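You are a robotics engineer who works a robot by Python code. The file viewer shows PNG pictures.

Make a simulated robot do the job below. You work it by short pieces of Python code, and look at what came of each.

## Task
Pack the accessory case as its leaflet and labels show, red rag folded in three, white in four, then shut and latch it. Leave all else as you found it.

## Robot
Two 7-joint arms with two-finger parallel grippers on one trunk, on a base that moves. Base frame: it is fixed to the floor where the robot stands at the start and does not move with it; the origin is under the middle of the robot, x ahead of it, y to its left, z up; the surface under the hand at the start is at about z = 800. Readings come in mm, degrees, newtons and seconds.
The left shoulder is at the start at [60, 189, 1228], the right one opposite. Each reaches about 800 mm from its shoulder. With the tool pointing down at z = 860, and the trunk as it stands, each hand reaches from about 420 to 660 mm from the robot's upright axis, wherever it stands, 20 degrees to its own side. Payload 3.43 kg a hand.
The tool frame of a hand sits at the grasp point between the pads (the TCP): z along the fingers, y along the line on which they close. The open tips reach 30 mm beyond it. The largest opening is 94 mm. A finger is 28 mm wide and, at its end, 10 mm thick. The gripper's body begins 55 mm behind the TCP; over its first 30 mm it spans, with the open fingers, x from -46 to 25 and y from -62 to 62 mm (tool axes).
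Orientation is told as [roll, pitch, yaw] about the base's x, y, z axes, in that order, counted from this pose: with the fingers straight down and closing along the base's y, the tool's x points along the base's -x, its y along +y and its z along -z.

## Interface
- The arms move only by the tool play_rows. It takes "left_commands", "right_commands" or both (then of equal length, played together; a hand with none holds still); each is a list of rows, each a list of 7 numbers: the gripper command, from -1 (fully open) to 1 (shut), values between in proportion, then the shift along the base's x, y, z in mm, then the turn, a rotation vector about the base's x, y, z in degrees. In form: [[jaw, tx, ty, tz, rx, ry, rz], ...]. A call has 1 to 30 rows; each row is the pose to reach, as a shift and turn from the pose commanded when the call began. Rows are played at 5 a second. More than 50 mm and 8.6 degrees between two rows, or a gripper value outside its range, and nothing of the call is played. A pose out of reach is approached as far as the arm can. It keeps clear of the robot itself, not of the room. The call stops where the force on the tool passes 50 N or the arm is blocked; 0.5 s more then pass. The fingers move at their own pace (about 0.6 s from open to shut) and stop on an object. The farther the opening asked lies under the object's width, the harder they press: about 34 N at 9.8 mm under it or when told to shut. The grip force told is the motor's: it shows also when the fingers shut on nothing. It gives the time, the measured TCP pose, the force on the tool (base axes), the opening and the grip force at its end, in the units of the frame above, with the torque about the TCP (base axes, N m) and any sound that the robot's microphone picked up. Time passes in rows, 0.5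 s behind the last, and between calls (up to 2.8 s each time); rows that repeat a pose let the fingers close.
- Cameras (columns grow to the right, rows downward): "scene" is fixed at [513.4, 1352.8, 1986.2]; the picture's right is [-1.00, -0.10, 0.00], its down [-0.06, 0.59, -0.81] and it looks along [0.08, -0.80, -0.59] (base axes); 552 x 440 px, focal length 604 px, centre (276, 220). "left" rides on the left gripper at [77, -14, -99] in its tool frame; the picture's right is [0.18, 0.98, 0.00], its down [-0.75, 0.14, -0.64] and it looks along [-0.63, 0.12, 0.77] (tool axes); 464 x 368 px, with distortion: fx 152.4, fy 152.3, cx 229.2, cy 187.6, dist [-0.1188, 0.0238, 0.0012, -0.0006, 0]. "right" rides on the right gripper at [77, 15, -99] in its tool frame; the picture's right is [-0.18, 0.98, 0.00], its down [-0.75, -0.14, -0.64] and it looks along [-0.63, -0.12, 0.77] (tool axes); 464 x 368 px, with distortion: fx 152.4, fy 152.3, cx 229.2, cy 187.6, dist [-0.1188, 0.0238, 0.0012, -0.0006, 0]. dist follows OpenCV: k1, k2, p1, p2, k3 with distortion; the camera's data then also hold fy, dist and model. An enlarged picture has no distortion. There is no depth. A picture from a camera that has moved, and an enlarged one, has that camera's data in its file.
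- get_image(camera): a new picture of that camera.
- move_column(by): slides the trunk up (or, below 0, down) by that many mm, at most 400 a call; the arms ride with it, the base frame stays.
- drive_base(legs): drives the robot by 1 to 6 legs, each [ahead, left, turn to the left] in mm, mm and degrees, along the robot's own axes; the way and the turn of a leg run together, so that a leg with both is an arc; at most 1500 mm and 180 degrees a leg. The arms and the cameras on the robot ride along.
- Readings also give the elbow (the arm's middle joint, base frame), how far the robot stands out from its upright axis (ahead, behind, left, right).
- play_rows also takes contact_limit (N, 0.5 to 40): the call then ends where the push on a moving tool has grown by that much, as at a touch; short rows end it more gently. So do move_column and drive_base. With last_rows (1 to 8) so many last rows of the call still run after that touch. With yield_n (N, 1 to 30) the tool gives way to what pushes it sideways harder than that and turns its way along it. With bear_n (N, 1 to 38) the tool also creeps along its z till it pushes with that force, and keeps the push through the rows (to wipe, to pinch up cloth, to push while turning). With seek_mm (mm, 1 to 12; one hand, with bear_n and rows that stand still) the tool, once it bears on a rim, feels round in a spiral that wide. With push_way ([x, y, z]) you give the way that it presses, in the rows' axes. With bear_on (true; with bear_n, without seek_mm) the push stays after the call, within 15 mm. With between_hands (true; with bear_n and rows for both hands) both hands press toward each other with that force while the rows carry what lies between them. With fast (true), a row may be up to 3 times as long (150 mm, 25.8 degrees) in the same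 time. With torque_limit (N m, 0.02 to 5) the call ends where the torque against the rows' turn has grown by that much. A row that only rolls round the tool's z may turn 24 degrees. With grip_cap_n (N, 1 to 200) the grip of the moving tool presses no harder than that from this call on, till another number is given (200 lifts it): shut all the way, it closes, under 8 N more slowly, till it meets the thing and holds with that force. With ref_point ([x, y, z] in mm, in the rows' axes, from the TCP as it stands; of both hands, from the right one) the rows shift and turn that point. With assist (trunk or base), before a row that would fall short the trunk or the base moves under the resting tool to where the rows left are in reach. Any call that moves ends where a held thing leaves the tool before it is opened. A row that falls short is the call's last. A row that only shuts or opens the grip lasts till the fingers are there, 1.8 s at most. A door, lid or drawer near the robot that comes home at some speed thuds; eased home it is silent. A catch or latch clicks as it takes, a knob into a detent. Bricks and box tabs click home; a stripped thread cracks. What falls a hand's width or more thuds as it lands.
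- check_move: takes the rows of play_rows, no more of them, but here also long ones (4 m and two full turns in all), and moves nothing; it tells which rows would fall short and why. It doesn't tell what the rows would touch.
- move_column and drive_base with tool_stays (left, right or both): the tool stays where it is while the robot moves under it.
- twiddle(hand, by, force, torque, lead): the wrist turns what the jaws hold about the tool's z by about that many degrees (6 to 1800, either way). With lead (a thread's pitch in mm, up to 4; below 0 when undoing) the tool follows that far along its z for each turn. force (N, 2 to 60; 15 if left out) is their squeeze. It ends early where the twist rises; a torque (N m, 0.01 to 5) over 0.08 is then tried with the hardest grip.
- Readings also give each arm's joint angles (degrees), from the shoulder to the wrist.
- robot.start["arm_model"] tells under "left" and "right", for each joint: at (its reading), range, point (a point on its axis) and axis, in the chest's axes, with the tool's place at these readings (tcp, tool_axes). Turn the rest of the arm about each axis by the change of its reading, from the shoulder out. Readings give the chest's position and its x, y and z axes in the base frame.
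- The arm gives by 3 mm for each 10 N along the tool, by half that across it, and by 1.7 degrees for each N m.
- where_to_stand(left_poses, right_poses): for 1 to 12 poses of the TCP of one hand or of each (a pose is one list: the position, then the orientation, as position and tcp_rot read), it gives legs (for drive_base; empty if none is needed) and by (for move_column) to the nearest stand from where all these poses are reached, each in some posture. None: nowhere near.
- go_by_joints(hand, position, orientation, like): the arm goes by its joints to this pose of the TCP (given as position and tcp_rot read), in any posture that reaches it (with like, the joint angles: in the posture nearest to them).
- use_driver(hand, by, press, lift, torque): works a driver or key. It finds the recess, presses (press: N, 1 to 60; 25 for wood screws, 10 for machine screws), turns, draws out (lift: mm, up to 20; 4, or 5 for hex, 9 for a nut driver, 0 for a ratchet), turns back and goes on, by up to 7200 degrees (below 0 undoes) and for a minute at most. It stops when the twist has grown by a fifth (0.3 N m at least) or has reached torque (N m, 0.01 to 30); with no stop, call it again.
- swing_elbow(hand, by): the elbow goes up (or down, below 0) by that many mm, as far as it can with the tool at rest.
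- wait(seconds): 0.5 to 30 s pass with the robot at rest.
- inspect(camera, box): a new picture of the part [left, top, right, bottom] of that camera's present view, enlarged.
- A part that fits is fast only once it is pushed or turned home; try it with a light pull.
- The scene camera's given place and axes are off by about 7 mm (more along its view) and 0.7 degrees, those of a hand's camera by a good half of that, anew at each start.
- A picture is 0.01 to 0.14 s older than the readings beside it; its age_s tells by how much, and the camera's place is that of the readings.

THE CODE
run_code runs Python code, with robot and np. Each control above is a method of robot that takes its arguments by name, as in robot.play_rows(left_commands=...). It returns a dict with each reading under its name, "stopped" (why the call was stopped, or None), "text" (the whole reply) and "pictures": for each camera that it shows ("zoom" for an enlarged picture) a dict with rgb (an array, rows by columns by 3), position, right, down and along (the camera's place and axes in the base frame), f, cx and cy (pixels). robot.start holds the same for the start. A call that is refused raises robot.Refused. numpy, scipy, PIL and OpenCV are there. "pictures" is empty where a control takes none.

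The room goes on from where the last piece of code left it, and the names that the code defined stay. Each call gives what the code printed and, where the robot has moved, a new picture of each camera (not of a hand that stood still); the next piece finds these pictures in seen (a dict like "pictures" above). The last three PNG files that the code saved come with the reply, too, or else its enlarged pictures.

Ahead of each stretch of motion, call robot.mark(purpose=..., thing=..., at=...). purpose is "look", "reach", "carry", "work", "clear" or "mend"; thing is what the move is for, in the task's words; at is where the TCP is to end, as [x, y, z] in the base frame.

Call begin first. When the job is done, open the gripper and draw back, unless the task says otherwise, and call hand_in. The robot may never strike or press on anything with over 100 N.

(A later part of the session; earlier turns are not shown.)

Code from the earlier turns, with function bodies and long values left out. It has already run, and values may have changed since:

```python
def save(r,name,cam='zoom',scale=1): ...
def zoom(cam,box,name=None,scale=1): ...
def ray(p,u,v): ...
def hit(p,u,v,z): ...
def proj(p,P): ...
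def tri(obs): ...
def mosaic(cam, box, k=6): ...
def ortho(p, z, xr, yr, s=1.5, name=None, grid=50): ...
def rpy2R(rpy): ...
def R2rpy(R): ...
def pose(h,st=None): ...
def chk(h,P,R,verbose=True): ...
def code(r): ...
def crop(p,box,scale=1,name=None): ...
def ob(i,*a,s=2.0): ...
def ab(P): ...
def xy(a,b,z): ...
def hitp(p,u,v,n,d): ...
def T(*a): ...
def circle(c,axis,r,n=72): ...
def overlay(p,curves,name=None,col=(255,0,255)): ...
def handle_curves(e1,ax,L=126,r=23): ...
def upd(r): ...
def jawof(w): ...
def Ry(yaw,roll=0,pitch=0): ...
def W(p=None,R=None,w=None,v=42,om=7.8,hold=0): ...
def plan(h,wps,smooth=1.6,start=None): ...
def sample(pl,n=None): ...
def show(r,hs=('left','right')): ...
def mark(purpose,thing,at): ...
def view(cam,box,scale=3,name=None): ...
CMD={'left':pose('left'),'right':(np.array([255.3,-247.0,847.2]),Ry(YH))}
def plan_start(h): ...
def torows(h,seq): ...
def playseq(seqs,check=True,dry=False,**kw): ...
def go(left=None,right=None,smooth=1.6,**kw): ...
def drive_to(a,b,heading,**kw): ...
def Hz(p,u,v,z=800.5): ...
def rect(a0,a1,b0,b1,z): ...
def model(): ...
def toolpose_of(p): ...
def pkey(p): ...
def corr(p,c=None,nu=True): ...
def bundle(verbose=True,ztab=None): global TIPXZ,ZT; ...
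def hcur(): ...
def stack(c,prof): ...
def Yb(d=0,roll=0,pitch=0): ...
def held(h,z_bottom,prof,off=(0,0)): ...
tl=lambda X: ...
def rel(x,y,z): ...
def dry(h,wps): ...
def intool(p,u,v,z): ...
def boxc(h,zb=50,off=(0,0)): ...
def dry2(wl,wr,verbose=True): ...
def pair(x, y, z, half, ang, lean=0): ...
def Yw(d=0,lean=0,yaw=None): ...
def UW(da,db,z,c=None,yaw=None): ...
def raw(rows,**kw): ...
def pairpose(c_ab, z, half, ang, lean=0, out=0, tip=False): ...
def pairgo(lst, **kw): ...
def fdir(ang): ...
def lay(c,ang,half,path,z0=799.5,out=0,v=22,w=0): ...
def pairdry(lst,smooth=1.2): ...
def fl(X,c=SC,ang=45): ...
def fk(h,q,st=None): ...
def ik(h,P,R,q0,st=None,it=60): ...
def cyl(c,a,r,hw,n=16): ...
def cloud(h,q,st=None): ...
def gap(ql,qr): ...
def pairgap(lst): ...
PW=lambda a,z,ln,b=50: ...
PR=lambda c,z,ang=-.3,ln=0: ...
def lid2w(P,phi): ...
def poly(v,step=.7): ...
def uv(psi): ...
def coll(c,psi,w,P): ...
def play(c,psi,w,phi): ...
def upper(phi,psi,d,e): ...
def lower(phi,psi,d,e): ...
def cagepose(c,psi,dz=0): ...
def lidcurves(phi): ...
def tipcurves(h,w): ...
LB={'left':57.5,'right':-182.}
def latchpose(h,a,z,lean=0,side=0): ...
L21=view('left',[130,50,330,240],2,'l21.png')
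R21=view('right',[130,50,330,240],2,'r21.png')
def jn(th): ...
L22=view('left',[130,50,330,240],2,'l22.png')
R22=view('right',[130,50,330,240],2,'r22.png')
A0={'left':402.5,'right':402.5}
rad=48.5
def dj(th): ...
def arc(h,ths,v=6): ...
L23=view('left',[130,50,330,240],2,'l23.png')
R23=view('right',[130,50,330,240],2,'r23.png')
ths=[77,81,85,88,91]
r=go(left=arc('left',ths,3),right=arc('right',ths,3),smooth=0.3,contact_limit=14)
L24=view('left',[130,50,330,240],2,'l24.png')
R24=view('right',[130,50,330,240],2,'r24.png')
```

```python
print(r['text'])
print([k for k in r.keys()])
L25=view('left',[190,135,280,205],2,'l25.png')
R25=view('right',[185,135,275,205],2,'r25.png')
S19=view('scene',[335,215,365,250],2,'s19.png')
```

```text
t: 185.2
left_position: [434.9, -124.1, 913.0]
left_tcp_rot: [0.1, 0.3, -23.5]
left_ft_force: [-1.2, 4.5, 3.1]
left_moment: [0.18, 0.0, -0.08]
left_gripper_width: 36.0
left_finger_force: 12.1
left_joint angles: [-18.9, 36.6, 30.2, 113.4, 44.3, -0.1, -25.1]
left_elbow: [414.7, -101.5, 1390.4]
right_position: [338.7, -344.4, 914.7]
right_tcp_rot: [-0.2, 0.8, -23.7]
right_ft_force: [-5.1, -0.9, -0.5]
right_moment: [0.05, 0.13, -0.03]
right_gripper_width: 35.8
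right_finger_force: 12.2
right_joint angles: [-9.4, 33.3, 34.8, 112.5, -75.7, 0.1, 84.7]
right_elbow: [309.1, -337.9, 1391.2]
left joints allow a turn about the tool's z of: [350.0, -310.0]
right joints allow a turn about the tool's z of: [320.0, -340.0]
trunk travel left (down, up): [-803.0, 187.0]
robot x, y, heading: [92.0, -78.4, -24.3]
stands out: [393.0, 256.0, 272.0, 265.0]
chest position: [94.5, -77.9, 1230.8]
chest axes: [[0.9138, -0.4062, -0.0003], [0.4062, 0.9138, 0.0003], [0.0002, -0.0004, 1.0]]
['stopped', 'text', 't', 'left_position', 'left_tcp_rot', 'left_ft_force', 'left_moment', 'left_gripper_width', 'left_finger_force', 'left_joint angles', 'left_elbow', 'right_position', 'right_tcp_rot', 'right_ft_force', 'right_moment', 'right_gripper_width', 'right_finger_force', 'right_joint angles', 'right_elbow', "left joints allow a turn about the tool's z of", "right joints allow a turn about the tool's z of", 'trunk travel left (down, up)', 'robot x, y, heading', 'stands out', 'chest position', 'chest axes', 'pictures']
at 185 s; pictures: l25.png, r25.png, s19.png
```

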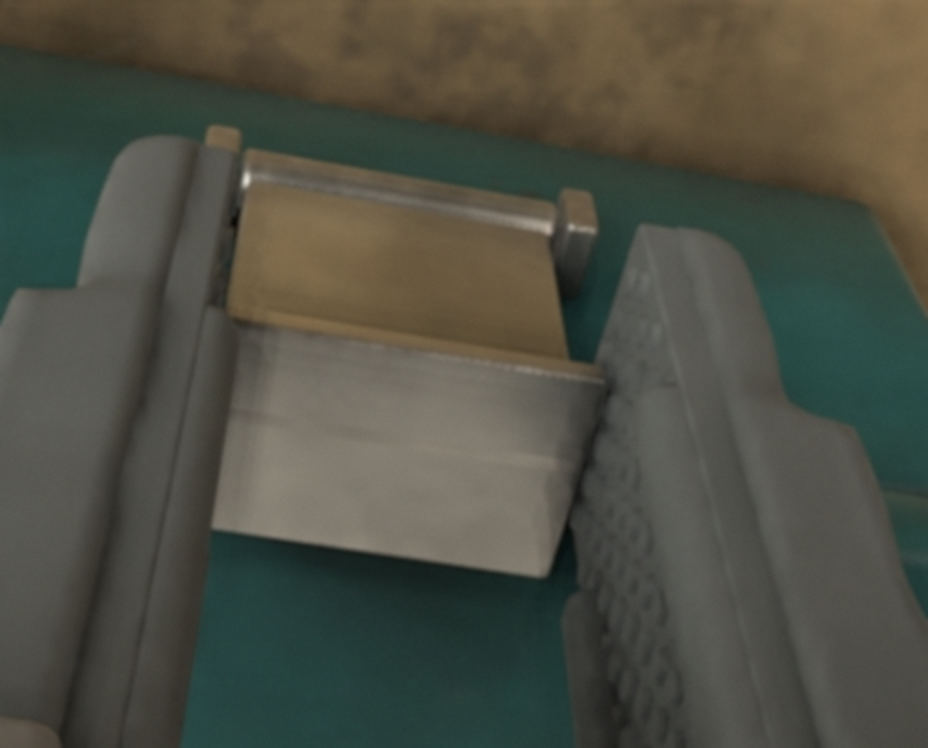

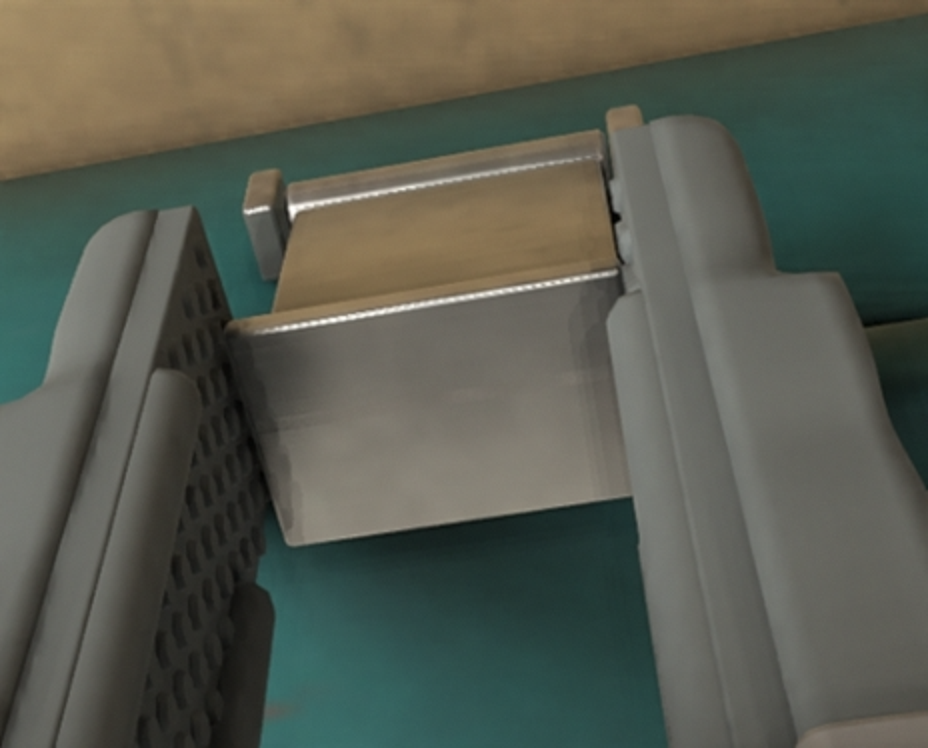

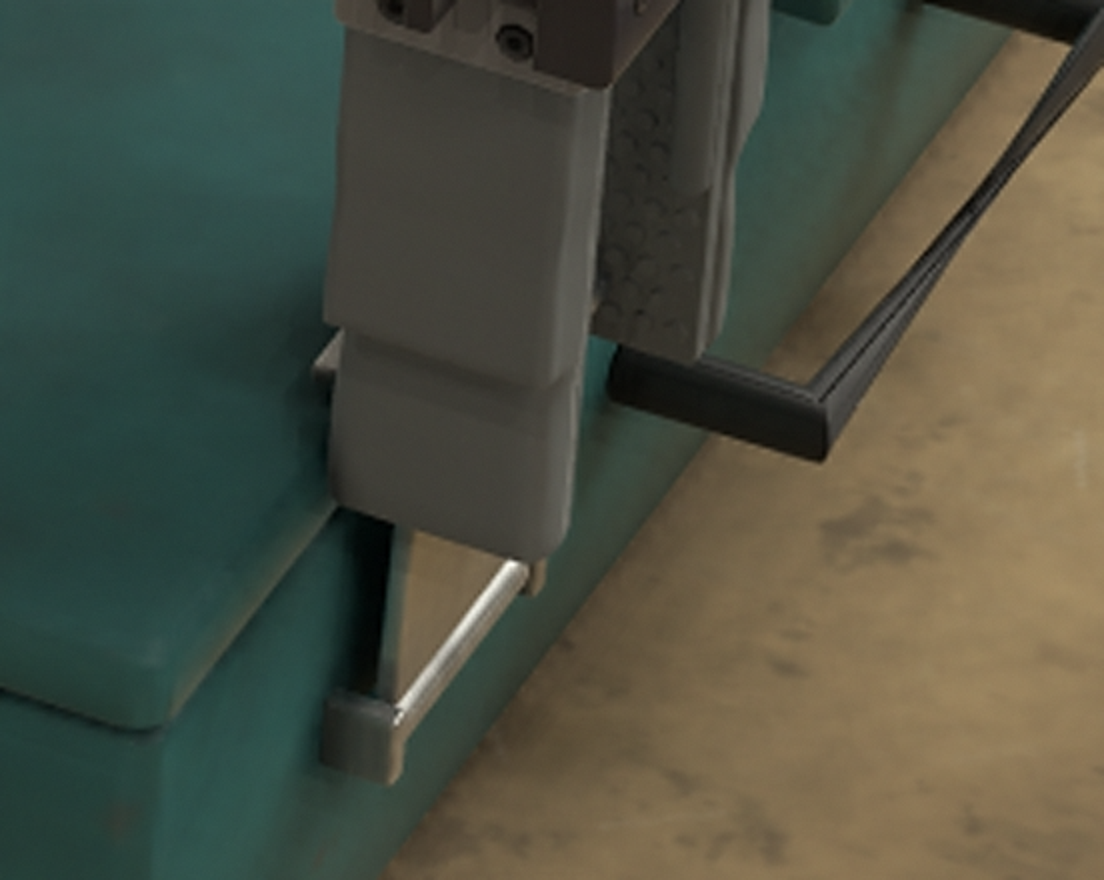

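```python
def snd(r): return [l for l in r['text'].split('\n') if any(k in l.lower() for k in('sound','click','heard','thud','microph'))]
LB['left']=56.7
aN=A0['left']+dj(91)[0]; zN=831+dj(91)[1]; print(aN,zN)
mark('work','latches',latchpose('left',aN+5,zN+1)[0])
r=go(left=[W(*latchpose('left',aN+4.5,zN+1),v=1.2)],right=[W(*latchpose('right',aN+5,zN+0.3),v=1.2)],smooth=0.2,contact_limit=12)
print(snd(r), r['stopped'])
L26=view('left',[190,135,280,205],2,'l26.png')
R26=view('right',[185,135,275,205],2,'r26.png')
S20=view('scene',[335,215,365,250],2,'s20.png')
```

```text
451.7282981498097 882.875802191675
left ab [449.6  58.9 913.2] xyz [436.2, -123.7, 913.2] rot [0.1, 0.3, -23.6] F [-1.7, 2.5, 3.2] w 36.0 g 12.4 q [-18.9, 37.2, 29.3, 113.8, 44.2, -0.1, -25.0]
right ab [ 447.7 -182.9  914.7] xyz [338.8, -345.1, 914.7] rot [-0.2, 0.8, -23.7] F [-3.5, 4.6, 1.7] w 35.8 g 12.0 q [-9.3, 33.6, 34.4, 112.7, -75.4, 0.1, 84.5]
t 186.9 stopped stopped in row 5 (right hand): the force on the tool changed by as much as was asked; the commanded pose now lies on the row's line, as far along as the tool got ["left joints allow a turn about the tool's z of: [350.0, -310.0]", "right joints allow a turn about the tool's z of: [320.0, -340.0]", "stopped in row 5 (right hand): the force on the tool changed by as much as was asked; the commanded pose now lies on the row's line, as far along as the tool got"]
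[] stopped in row 5 (right hand): the force on the tool changed by as much as was asked; the commanded pose now lies on the row's line, as far along as the tool got
at 187 s; pictures: scene, l26.png, r26.png, s20.png
```

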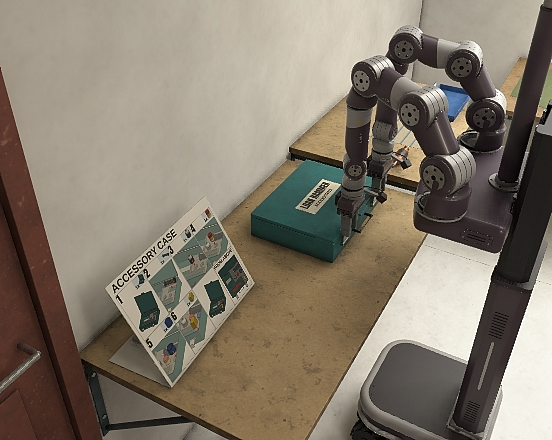

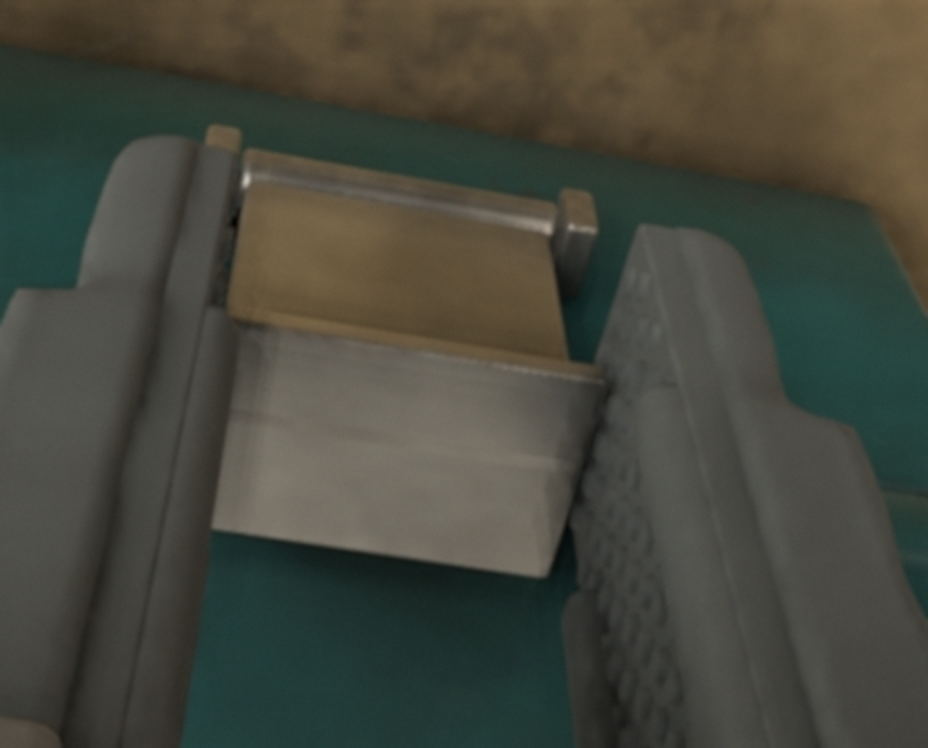

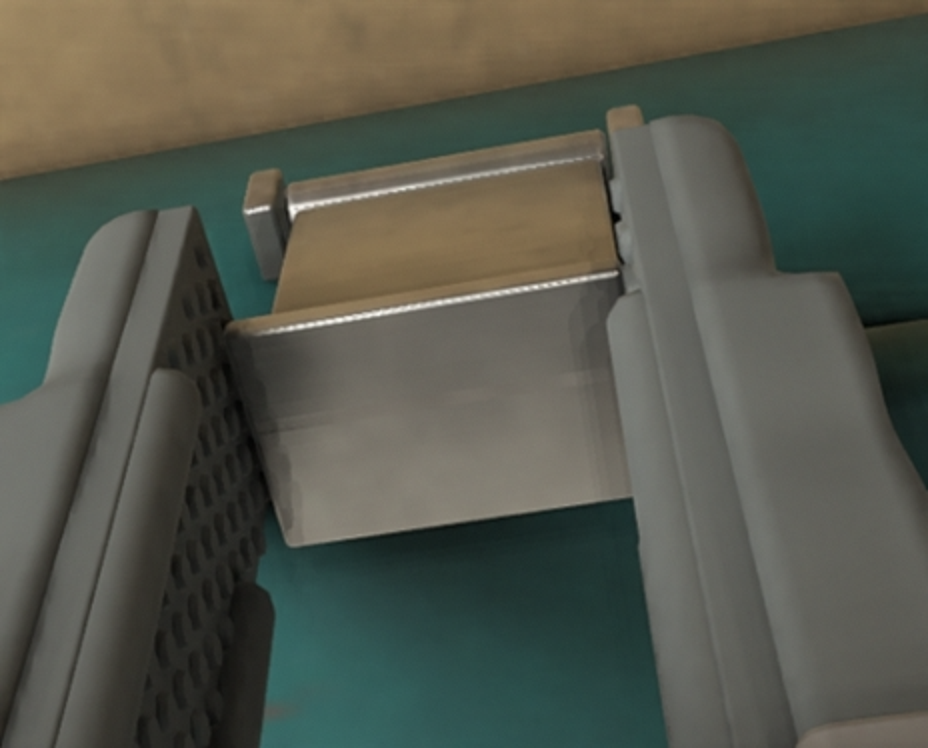

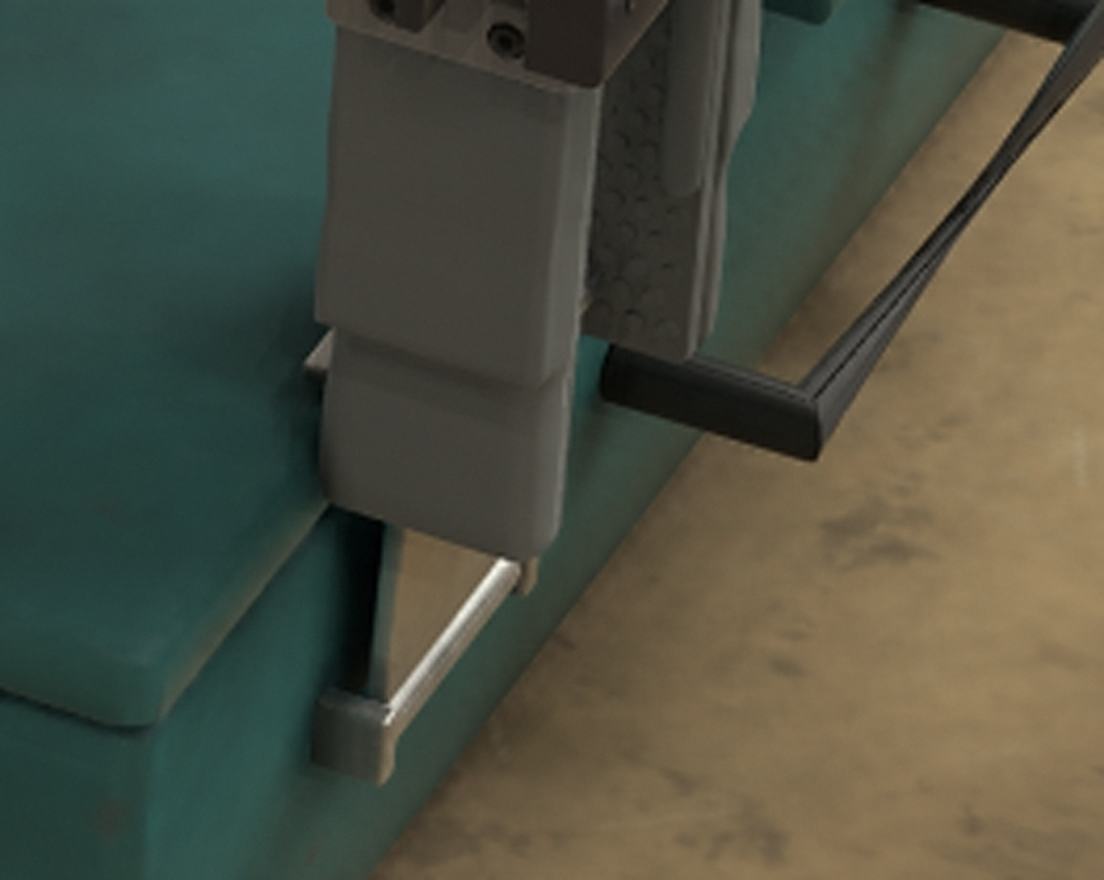

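```python
L27=view('left',[160,125,300,215],2,'l27.png')
R27=view('right',[155,120,295,215],2,'r27.png')
for pic,h,e in ((L26,'left',dict(tab=[(232,318),(605,379)],hook=[(212,527),(546,577)],pin=[(246,170),(555,219)])),(R26,'right',dict(tab=[(228,333),(620,270)],hook=[(288,547),(633,496)],pin=[(288,200),(602,148)]))):
    for k,v in e.items():
        for z in ((890,893) if k!='pin' else (845,848)):
            a_,b_=intool(pic,*v[0],z),intool(pic,*v[1],z)
            print(h,k,z,a_.round(1),b_.round(1),np.linalg.norm(a_-b_).round(1))
for pic,pts in ((L24,[(130,452),(305,479),(632,532),(672,538)]),(R24,[(610,473),(790,447),(240,531),(280,523)])):
    for z in (875,878): print(z,[intool(pic,u,v,z).round(1) for u,v in pts])
```

```text
left tab 890 [  0.3 -17.   23.6] [ 0.3 17.9 23.6] 34.9
left tab 893 [  2.1 -16.9  20.6] [ 2.1 17.1 20.6] 34.0
left hook 890 [-24.2 -16.1  23.4] [-24.3  18.5  23.4] 34.6
left hook 893 [-21.7 -16.1  20.4] [-21.8  17.7  20.4] 33.7
left pin 845 [ -7.5 -18.2  68.5] [-6.8 18.5 68.5] 36.8
left pin 848 [ -6.  -18.2  65.5] [-5.4 17.9 65.5] 36.1
right tab 890 [  2.7 -18.2  25.4] [ 2.5 17.5 25.4] 35.7
right tab 893 [  4.4 -17.4  22.4] [ 4.2 17.5 22.4] 34.8
right hook 890 [-22.5 -19.2  25. ] [-22.6  15.8  25. ] 35.0
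right hook 893 [-20.1 -18.3  22.1] [-20.3  15.8  22.1] 34.1
right pin 845 [ -6.9 -18.8  70.3] [-7.4 18.2 70.2] 37.0
right pin 848 [ -5.5 -18.1  67.3] [-6.  18.2 67.3] 36.3
875 [array([-18.3, -95. ,  39.9]), array([-18.1, -45.1,  39.9]), array([-18.6,  59.6,  39.9]), array([-18.5,  73.5,  39.9])]
878 [array([-16.3, -93.3,  36.9]), array([-16.1, -44.5,  36.9]), array([-16.6,  57.9,  36.9]), array([-16.4,  71.5,  36.9])]
875 [array([-16.9,  44.1,  39.2]), array([-17.8,  94.2,  39.1]), array([-16.5, -71.8,  39.5]), array([-15.9, -58.1,  39.5])]
878 [array([-14.9,  43.4,  36.3]), array([-15.8,  92.4,  36.2]), array([-14.6, -69.9,  36.5]), array([-14. , -56.5,  36.5])]
at 187 s; pictures: l27.png, r27.png
```

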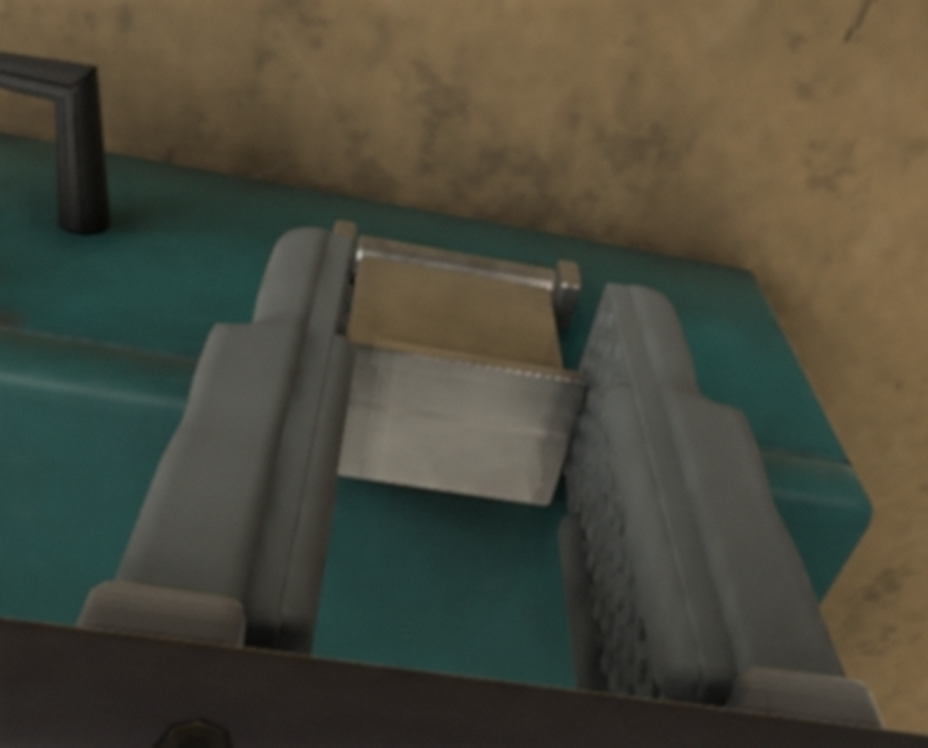

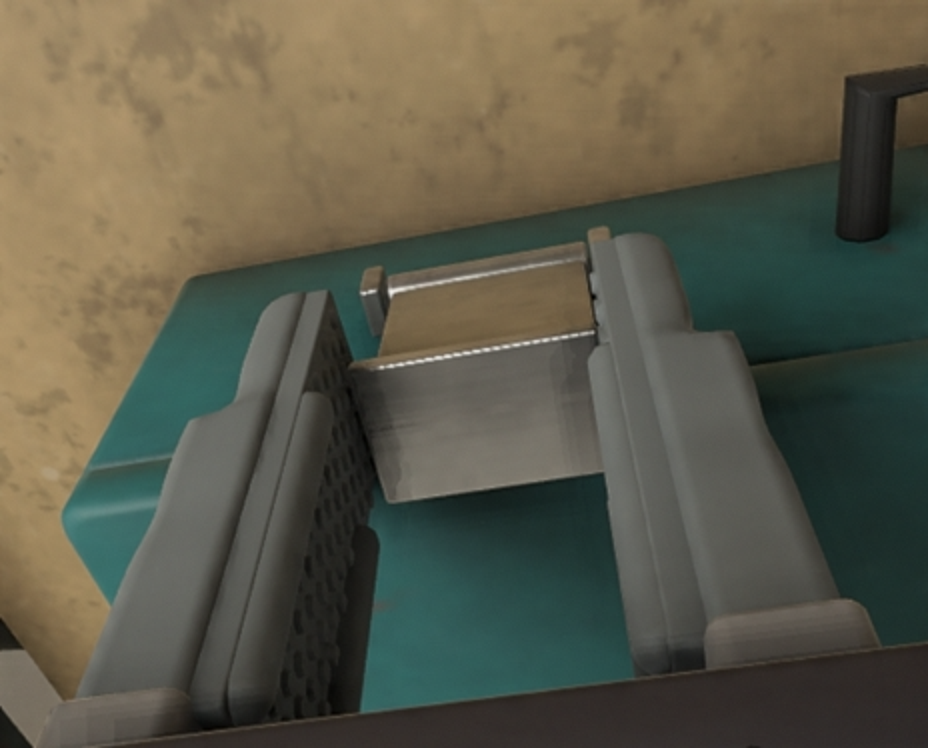

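```python
L28=view('left',[0,95,75,160],2,'l28.png')
R28=view('right',[389,90,464,155],2,'r28.png')
S21=view('scene',[362,180,392,215],2,'s21.png')
```

```text
at 187 s; pictures: l28.png, r28.png, s21.png
```

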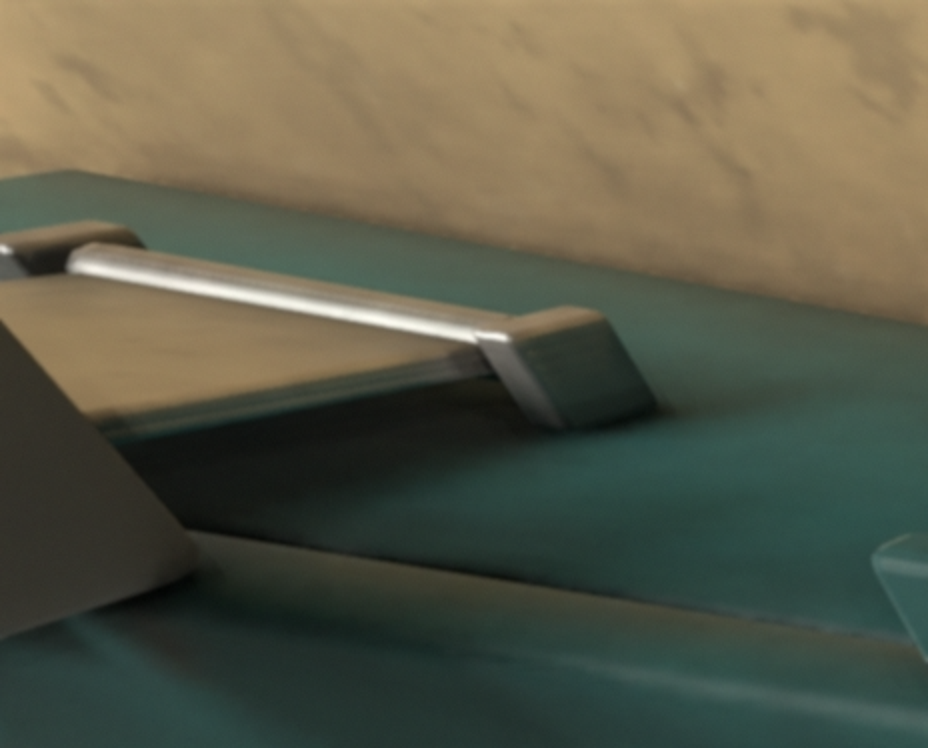

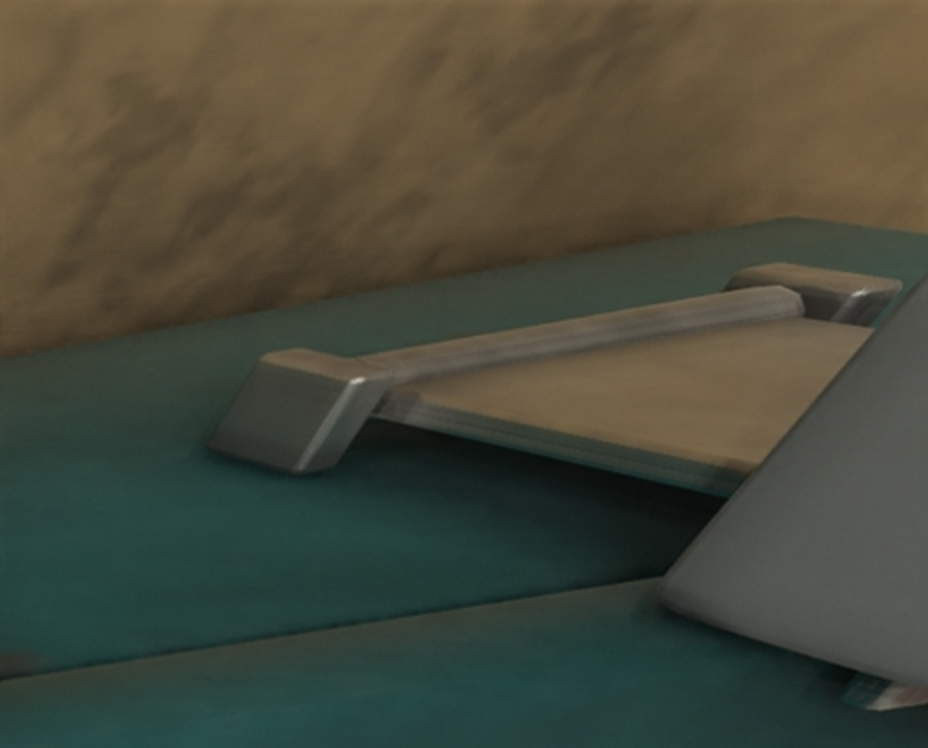

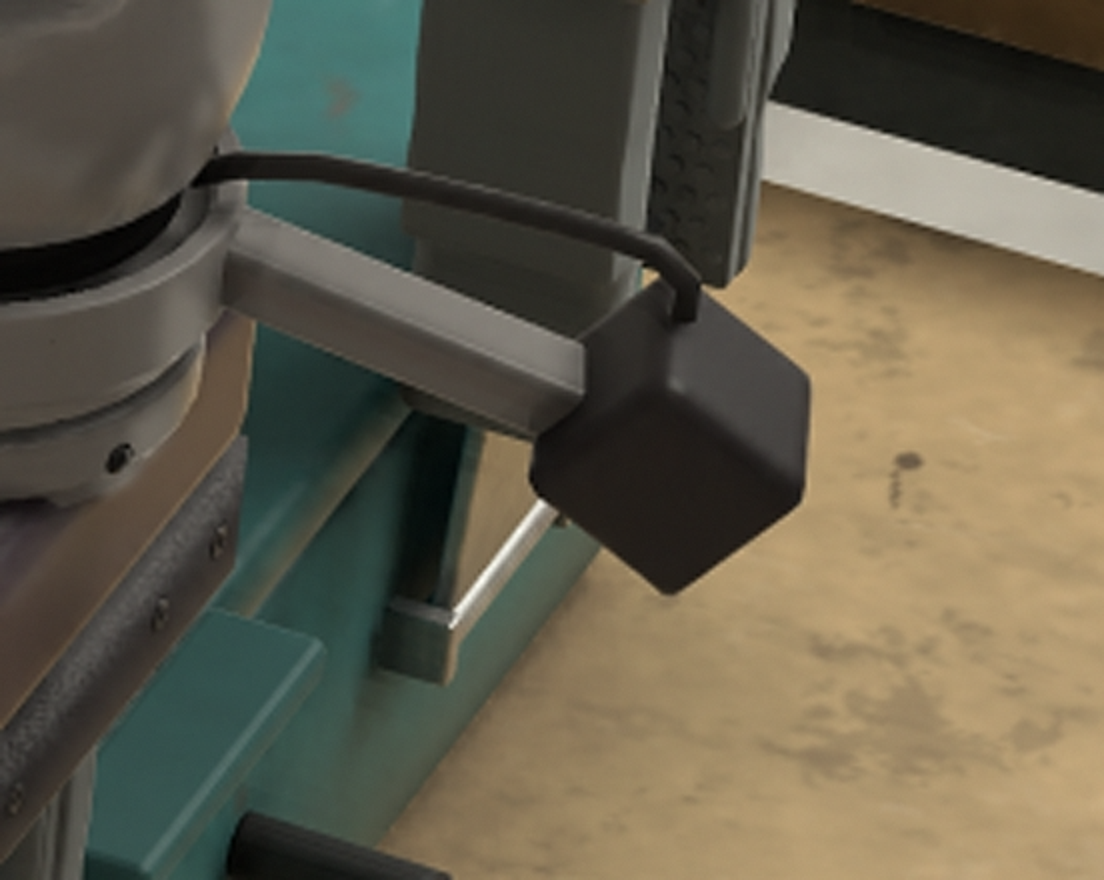

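```python
NBv=xy(0,1,0)-xy(0,0,0)
def onb(pic,u,v,b):
    o=np.array(pic['position']); P=Hz(pic,u,v,700.); d=P-o
    t=((xy(0,b,0)-o)@NBv)/(d@NBv); return ab(o+t*d)
for nm,pic,b,pts in (('R latch L28',L28,-164.5,[(470,345),(90,417)]),('L latch R28',R28,40.5,[(410,393),(745,466)]),('L latch S20',S20,75.5,[(386,695),(403,530)]),('R latch S21',S21,-164.5,[(455,590),(485,432)]),
                     ('bracket L28',L28,-161,[(515,345),(603,315)]),('case corner S20',S20,130,[(146,740),(141,870)])):
    p,q=[onb(pic,u,v,b) for u,v in pts]; print(nm,p.round(1),q.round(1),np.degrees(np.arctan2(q[2]-p[2],-(q[0]-p[0]))).round(1))
# finger corners and lid seam
print(onb(L28,198,555,-156).round(1),onb(L28,190,530,-156).round(1),onb(R28,660,595,32).round(1),onb(R28,660,578,32).round(1))
print('hook',onb(R28,843,700,40.5).round(1),onb(R28,870,710,40.5).round(1))
```

```text
R latch L28 [ 455.4 -164.5  846.3] [ 453.8 -164.5  875.8] 86.8
L latch R28 [455.3  40.5 851.5] [454.6  40.5 877.9] 88.6
L latch S20 [456.8  75.5 846.7] [456.4  75.5 872.1] 89.2
R latch S21 [ 455.  -164.5  848.2] [ 453.5 -164.5  873.8] 86.5
bracket L28 [ 455.  -161.   845.4] [ 454.3 -161.   836. ] -86.0
case corner S20 [465.6 130.  874. ] [465.  130.  854.6] -88.2
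[ 462.4 -156.   881.9] [ 460.4 -156.   881.2] [461.9  32.  884.8] [460.7  32.  884. ]
hook [469.2  40.5 894.3] [469.3  40.5 896.1]
at 187 s; pictures: none, as the robot has not moved
```

```python
al,ar=ab(pose('left')[0]),ab(pose('right')[0]); print(al,ar,ab(CMD['left'][0]),ab(CMD['right'][0]))
NAv=xy(1,0,0)-xy(0,0,0)
def sh(a=0,b=0,z=0): return list(a*NAv+b*NBv+np.array([0,0,z]))
j44,j26=jawof(45),jawof(26)
mark('reach','latches',pose('left')[0]-5.5*NAv)
rowsL=[[j44]+sh(-0.3)+[0,0,0],[j44]+sh(-3,0.3,-0.5)+[0,0,0],[j44]+sh(-6,0.5,-1)+[0,0,0]]+[[j26]+sh(-6,0.5,-1)+[0,0,0]]*4
rowsR=[[j44]+sh(-0.3)+[0,0,0],[j44]+sh(-3,0.3,-1)+[0,0,0],[j44]+sh(-6.3,0.4,-2)+[0,0,0]]+[[j26]+sh(-6.3,0.4,-2)+[0,0,0]]*4
r=raw({'left':rowsL,'right':rowsR},grip_cap_n=18)
print(snd(r))
L29=view('left',[190,135,280,205],2,'l29.png')
R29=view('right',[185,135,275,205],2,'r29.png')
S22=view('scene',[335,215,365,250],2,'s22.png')
```

```text
[449.6  58.9 913.2] [ 447.7 -182.9  914.7] [449.6  58.9 913.2] [ 447.7 -182.9  914.7]
left ab [445.3  58.3 910.4] xyz [432.0, -122.6, 910.4] rot [0.1, 0.0, -23.8] F [0.8, 3.7, 3.1] w 36.0 g 17.6 q [-19.2, 33.3, 36.0, 110.7, 44.2, -0.1, -24.7]
right ab [ 443.2 -182.8  911.7] xyz [334.7, -343.2, 911.7] rot [0.0, 0.3, -23.7] F [0.5, -2.1, 0.0] w 35.8 g 17.2 q [-9.5, 29.3, 41.9, 109.1, -75.0, -0.1, 84.3]
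t 189.9 stopped None ["left joints allow a turn about the tool's z of: [350.0, -310.0]", "right joints allow a turn about the tool's z of: [320.0, -340.0]", 'heard: click, click']
['heard: click, click']
at 190 s; pictures: scene, right, left, l29.png, r29.png, s22.png
```

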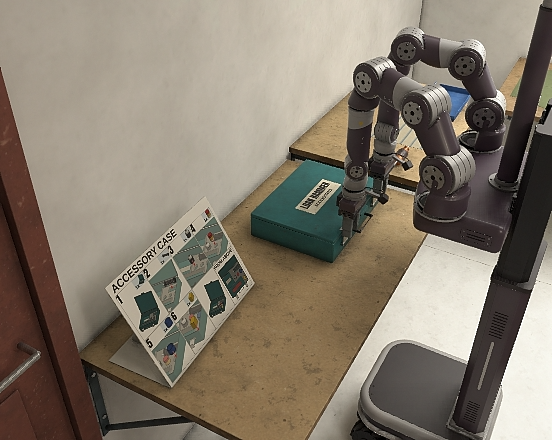

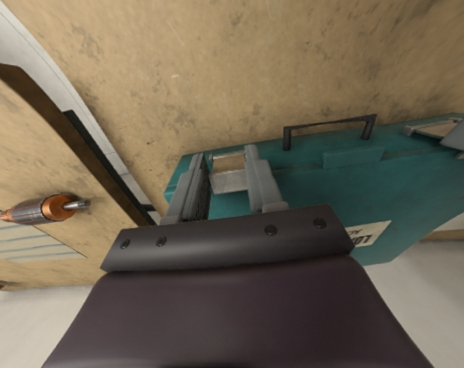

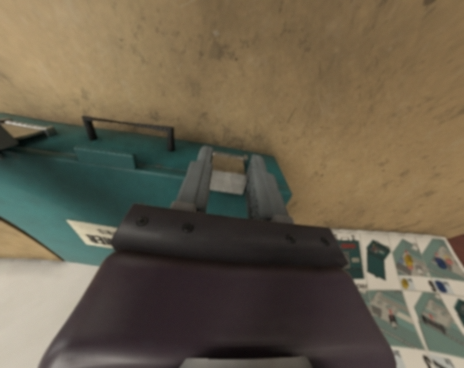

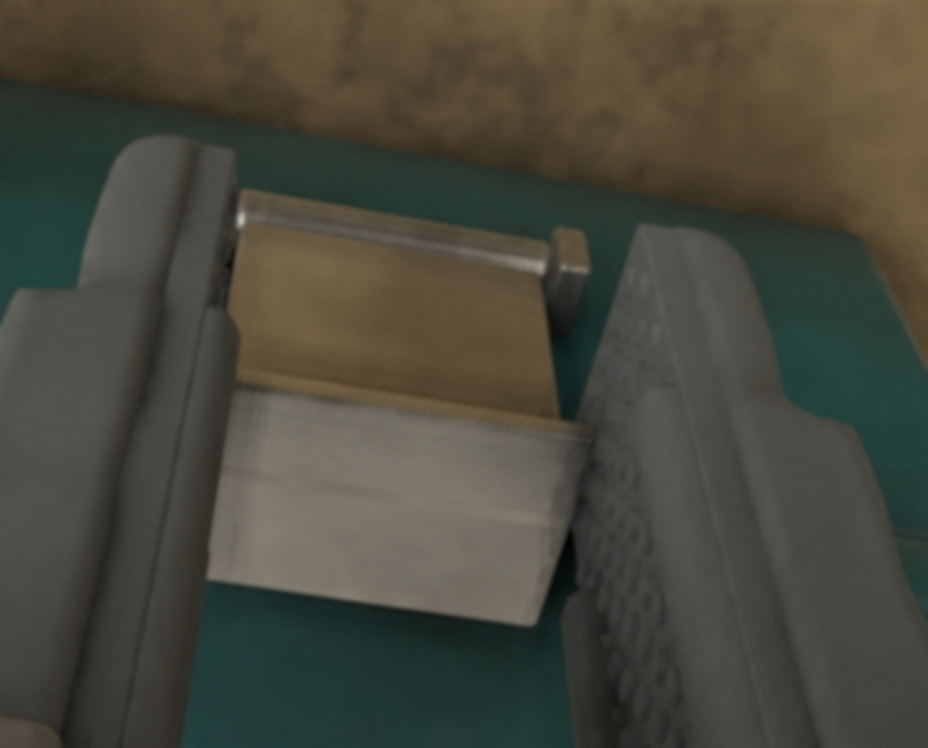

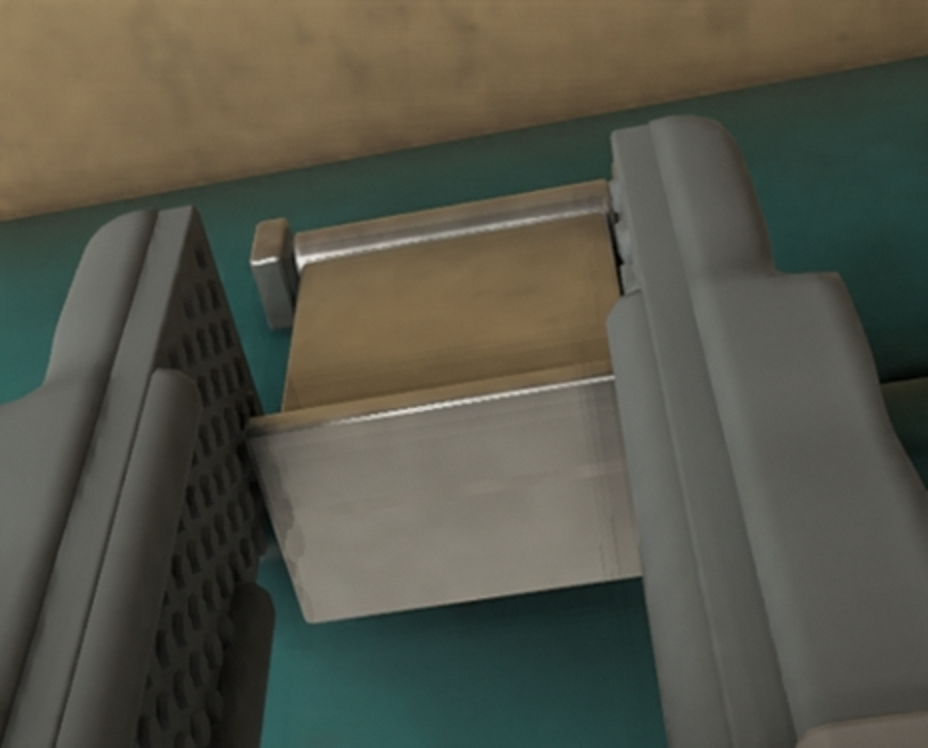

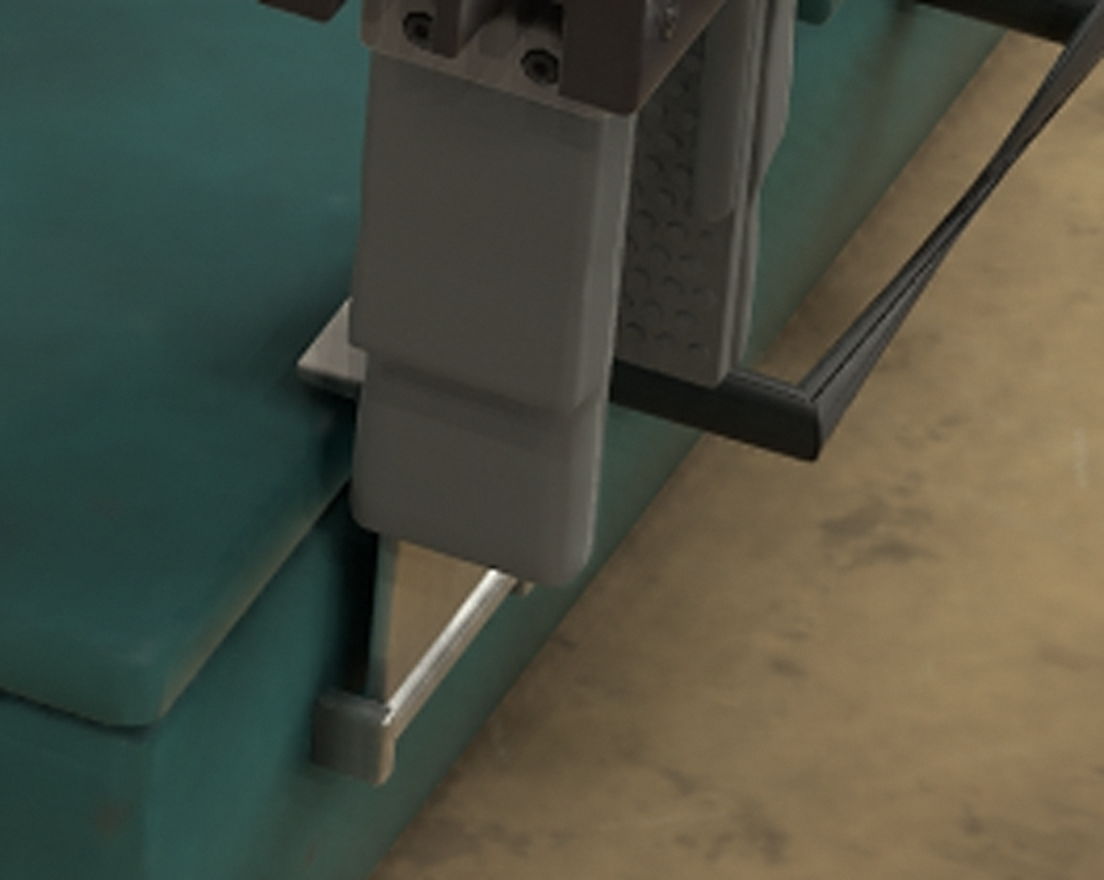

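```python
LB['left']=58.3; LB['right']=-182.8
eL=latchpose('left',415,975); eR=latchpose('right',415,975)
wl=[W(CMD['left'][0],CMD['left'][1],w=56,hold=1),W(*latchpose('left',438,905),w=80,v=25),W(*eL,w=94,v=30)]
wr=[W(CMD['right'][0],CMD['right'][1],w=56,hold=1),W(*latchpose('right',436,906),w=80,v=25),W(*eR,w=94,v=30)]
print(dry('left',wl),dry('right',wr))
mark('clear','latches',eL[0])
r=go(left=wl,right=wr,smooth=0.6)
print(snd(r))
L30=view('left',[60,90,340,260],2,'l30.png')
R30=view('right',[130,90,410,260],2,'r30.png')
S23=view('scene',[300,170,400,270],2,'s23.png')
```

```text
every row is in reach every row is in reach
left ab [ 415.8   57.8 1005.6] xyz [404.7, -111.4, 1005.6] rot [-0.5, -0.4, -23.4] F [0.4, 0.6, -0.1] w 93.7 g 0.0 q [-21.2, 38.4, -6.3, 146.8, 42.2, 0.5, -20.5]
right ab [ 417.6 -178.6 1004. ] xyz [312.9, -329.2, 1004.0] rot [0.0, -0.9, -23.7] F [0.5, -0.1, -0.7] w 93.7 g 0.1 q [-11.2, 27.5, 13.1, 138.4, -71.2, 0.2, 82.1]
t 194.4 stopped None ["left joints allow a turn about the tool's z of: [0.0, 0.0]", "right joints allow a turn about the tool's z of: [320.0, -340.0]"]
[]
at 194 s; pictures: scene, right, left, l30.png, r30.png, s23.png
```

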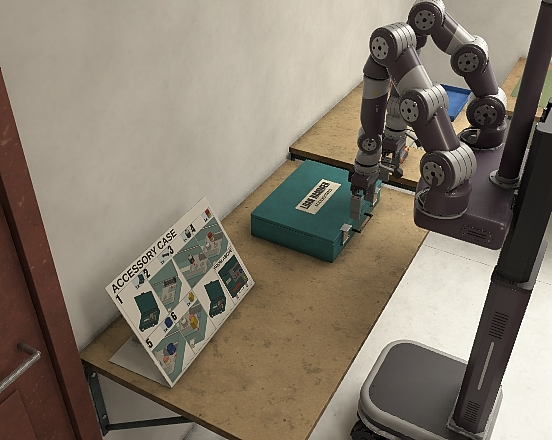

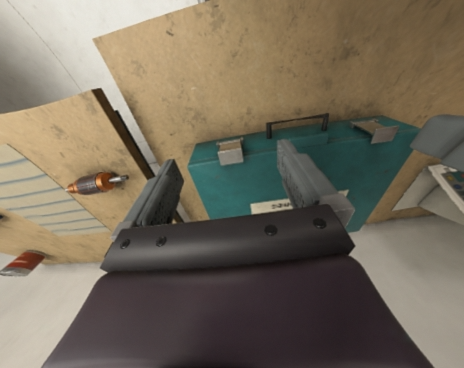

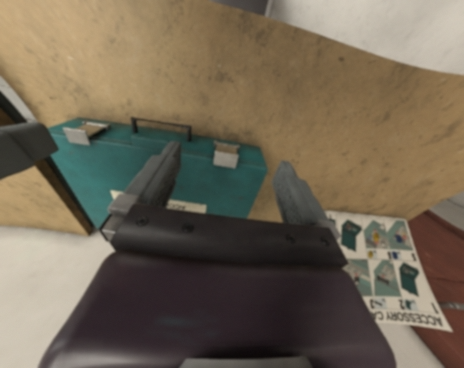

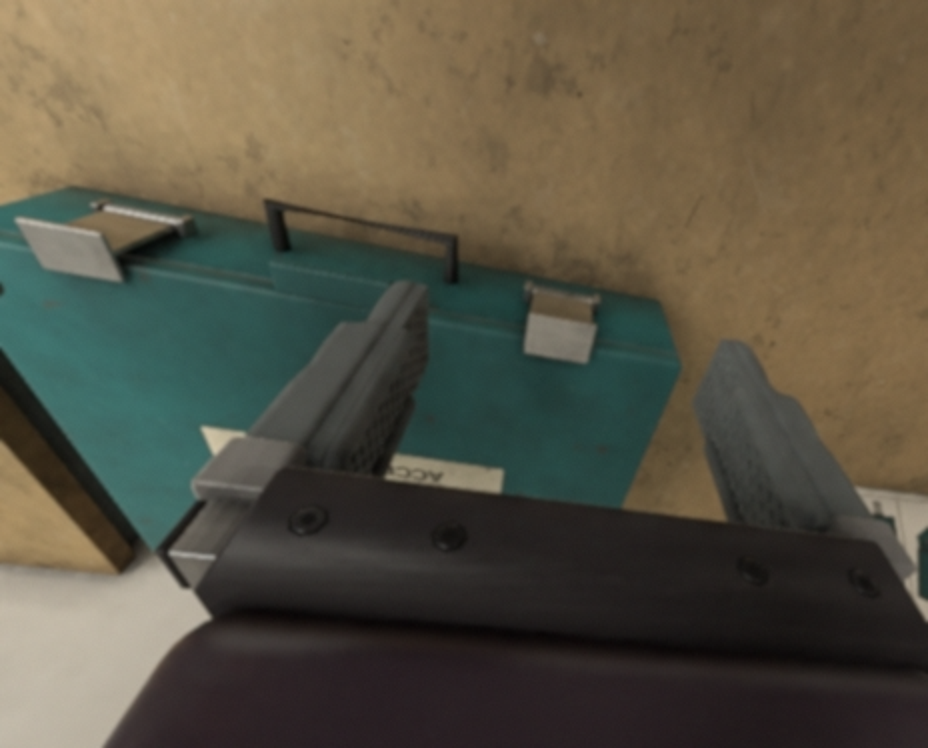

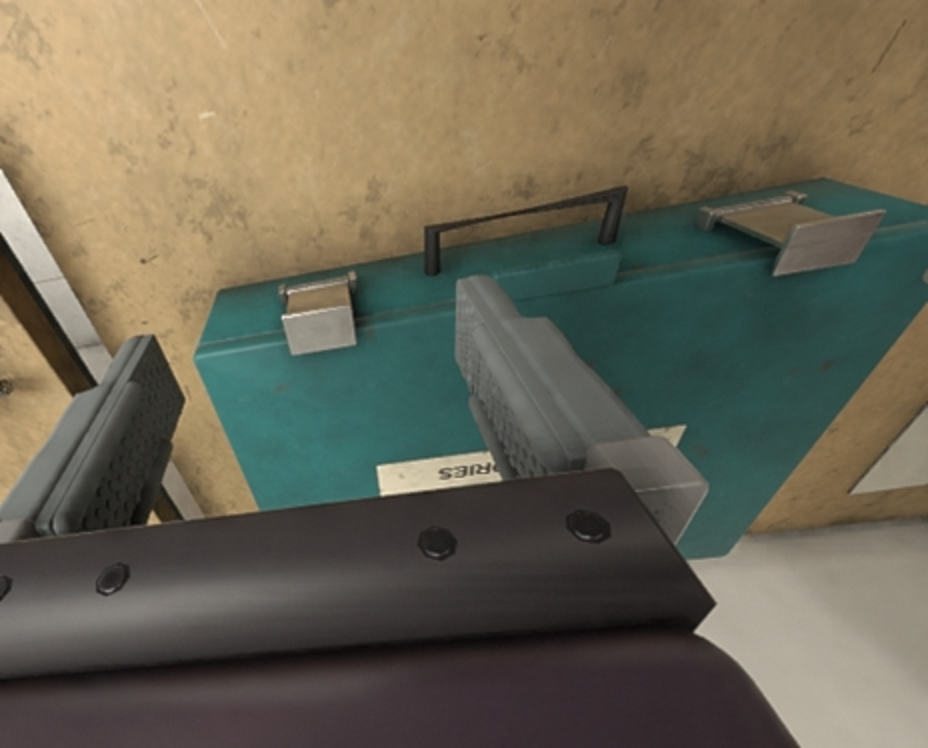

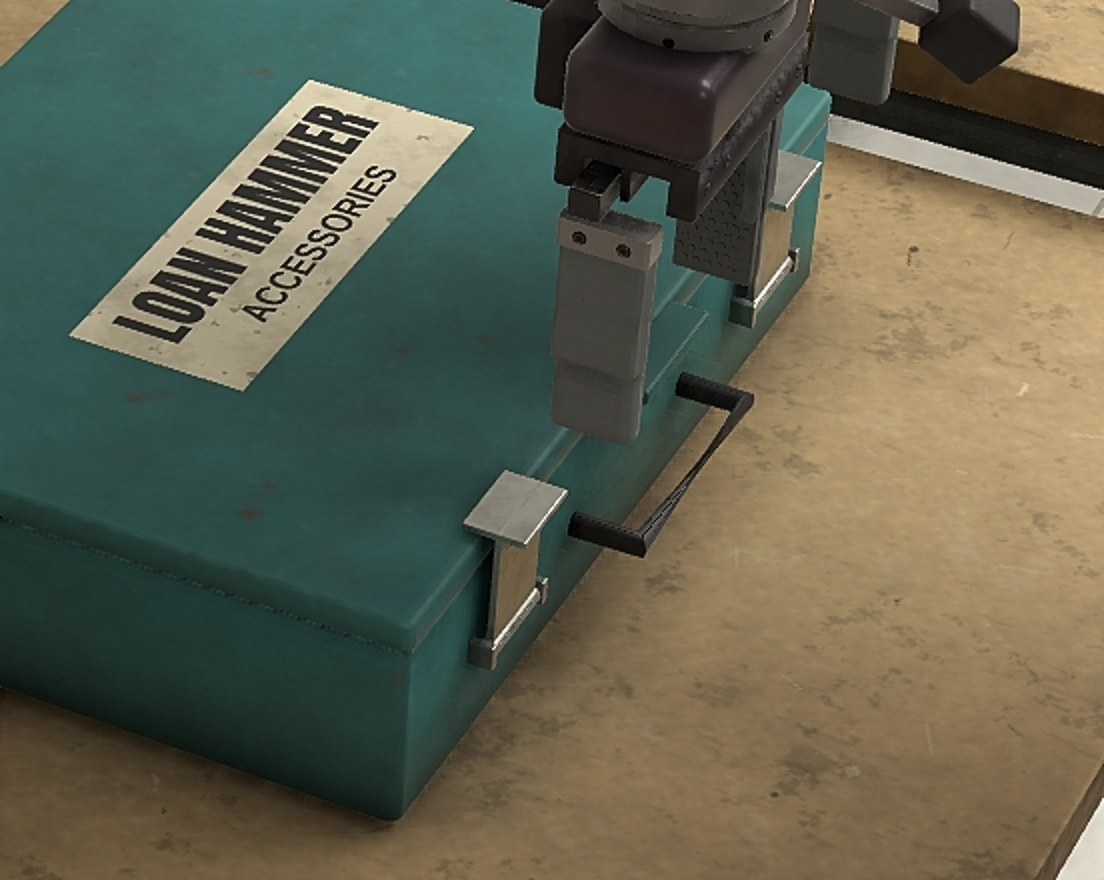

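```python
from PIL import Image
s0=robot.start['pictures']['scene']['rgb']; s1=robot.get_image(camera='scene')['pictures']['scene']['rgb']
Image.fromarray(np.hstack([s0,s1]).astype(np.uint8)).resize((1656,660)).save('cmp.png')
S24=view('scene',[240,150,390,275],2,'s24.png')
R31=view('right',[170,125,290,185],2,'r31.png')
```

```text
at 194 s; pictures: cmp.png, s24.png, r31.png
```

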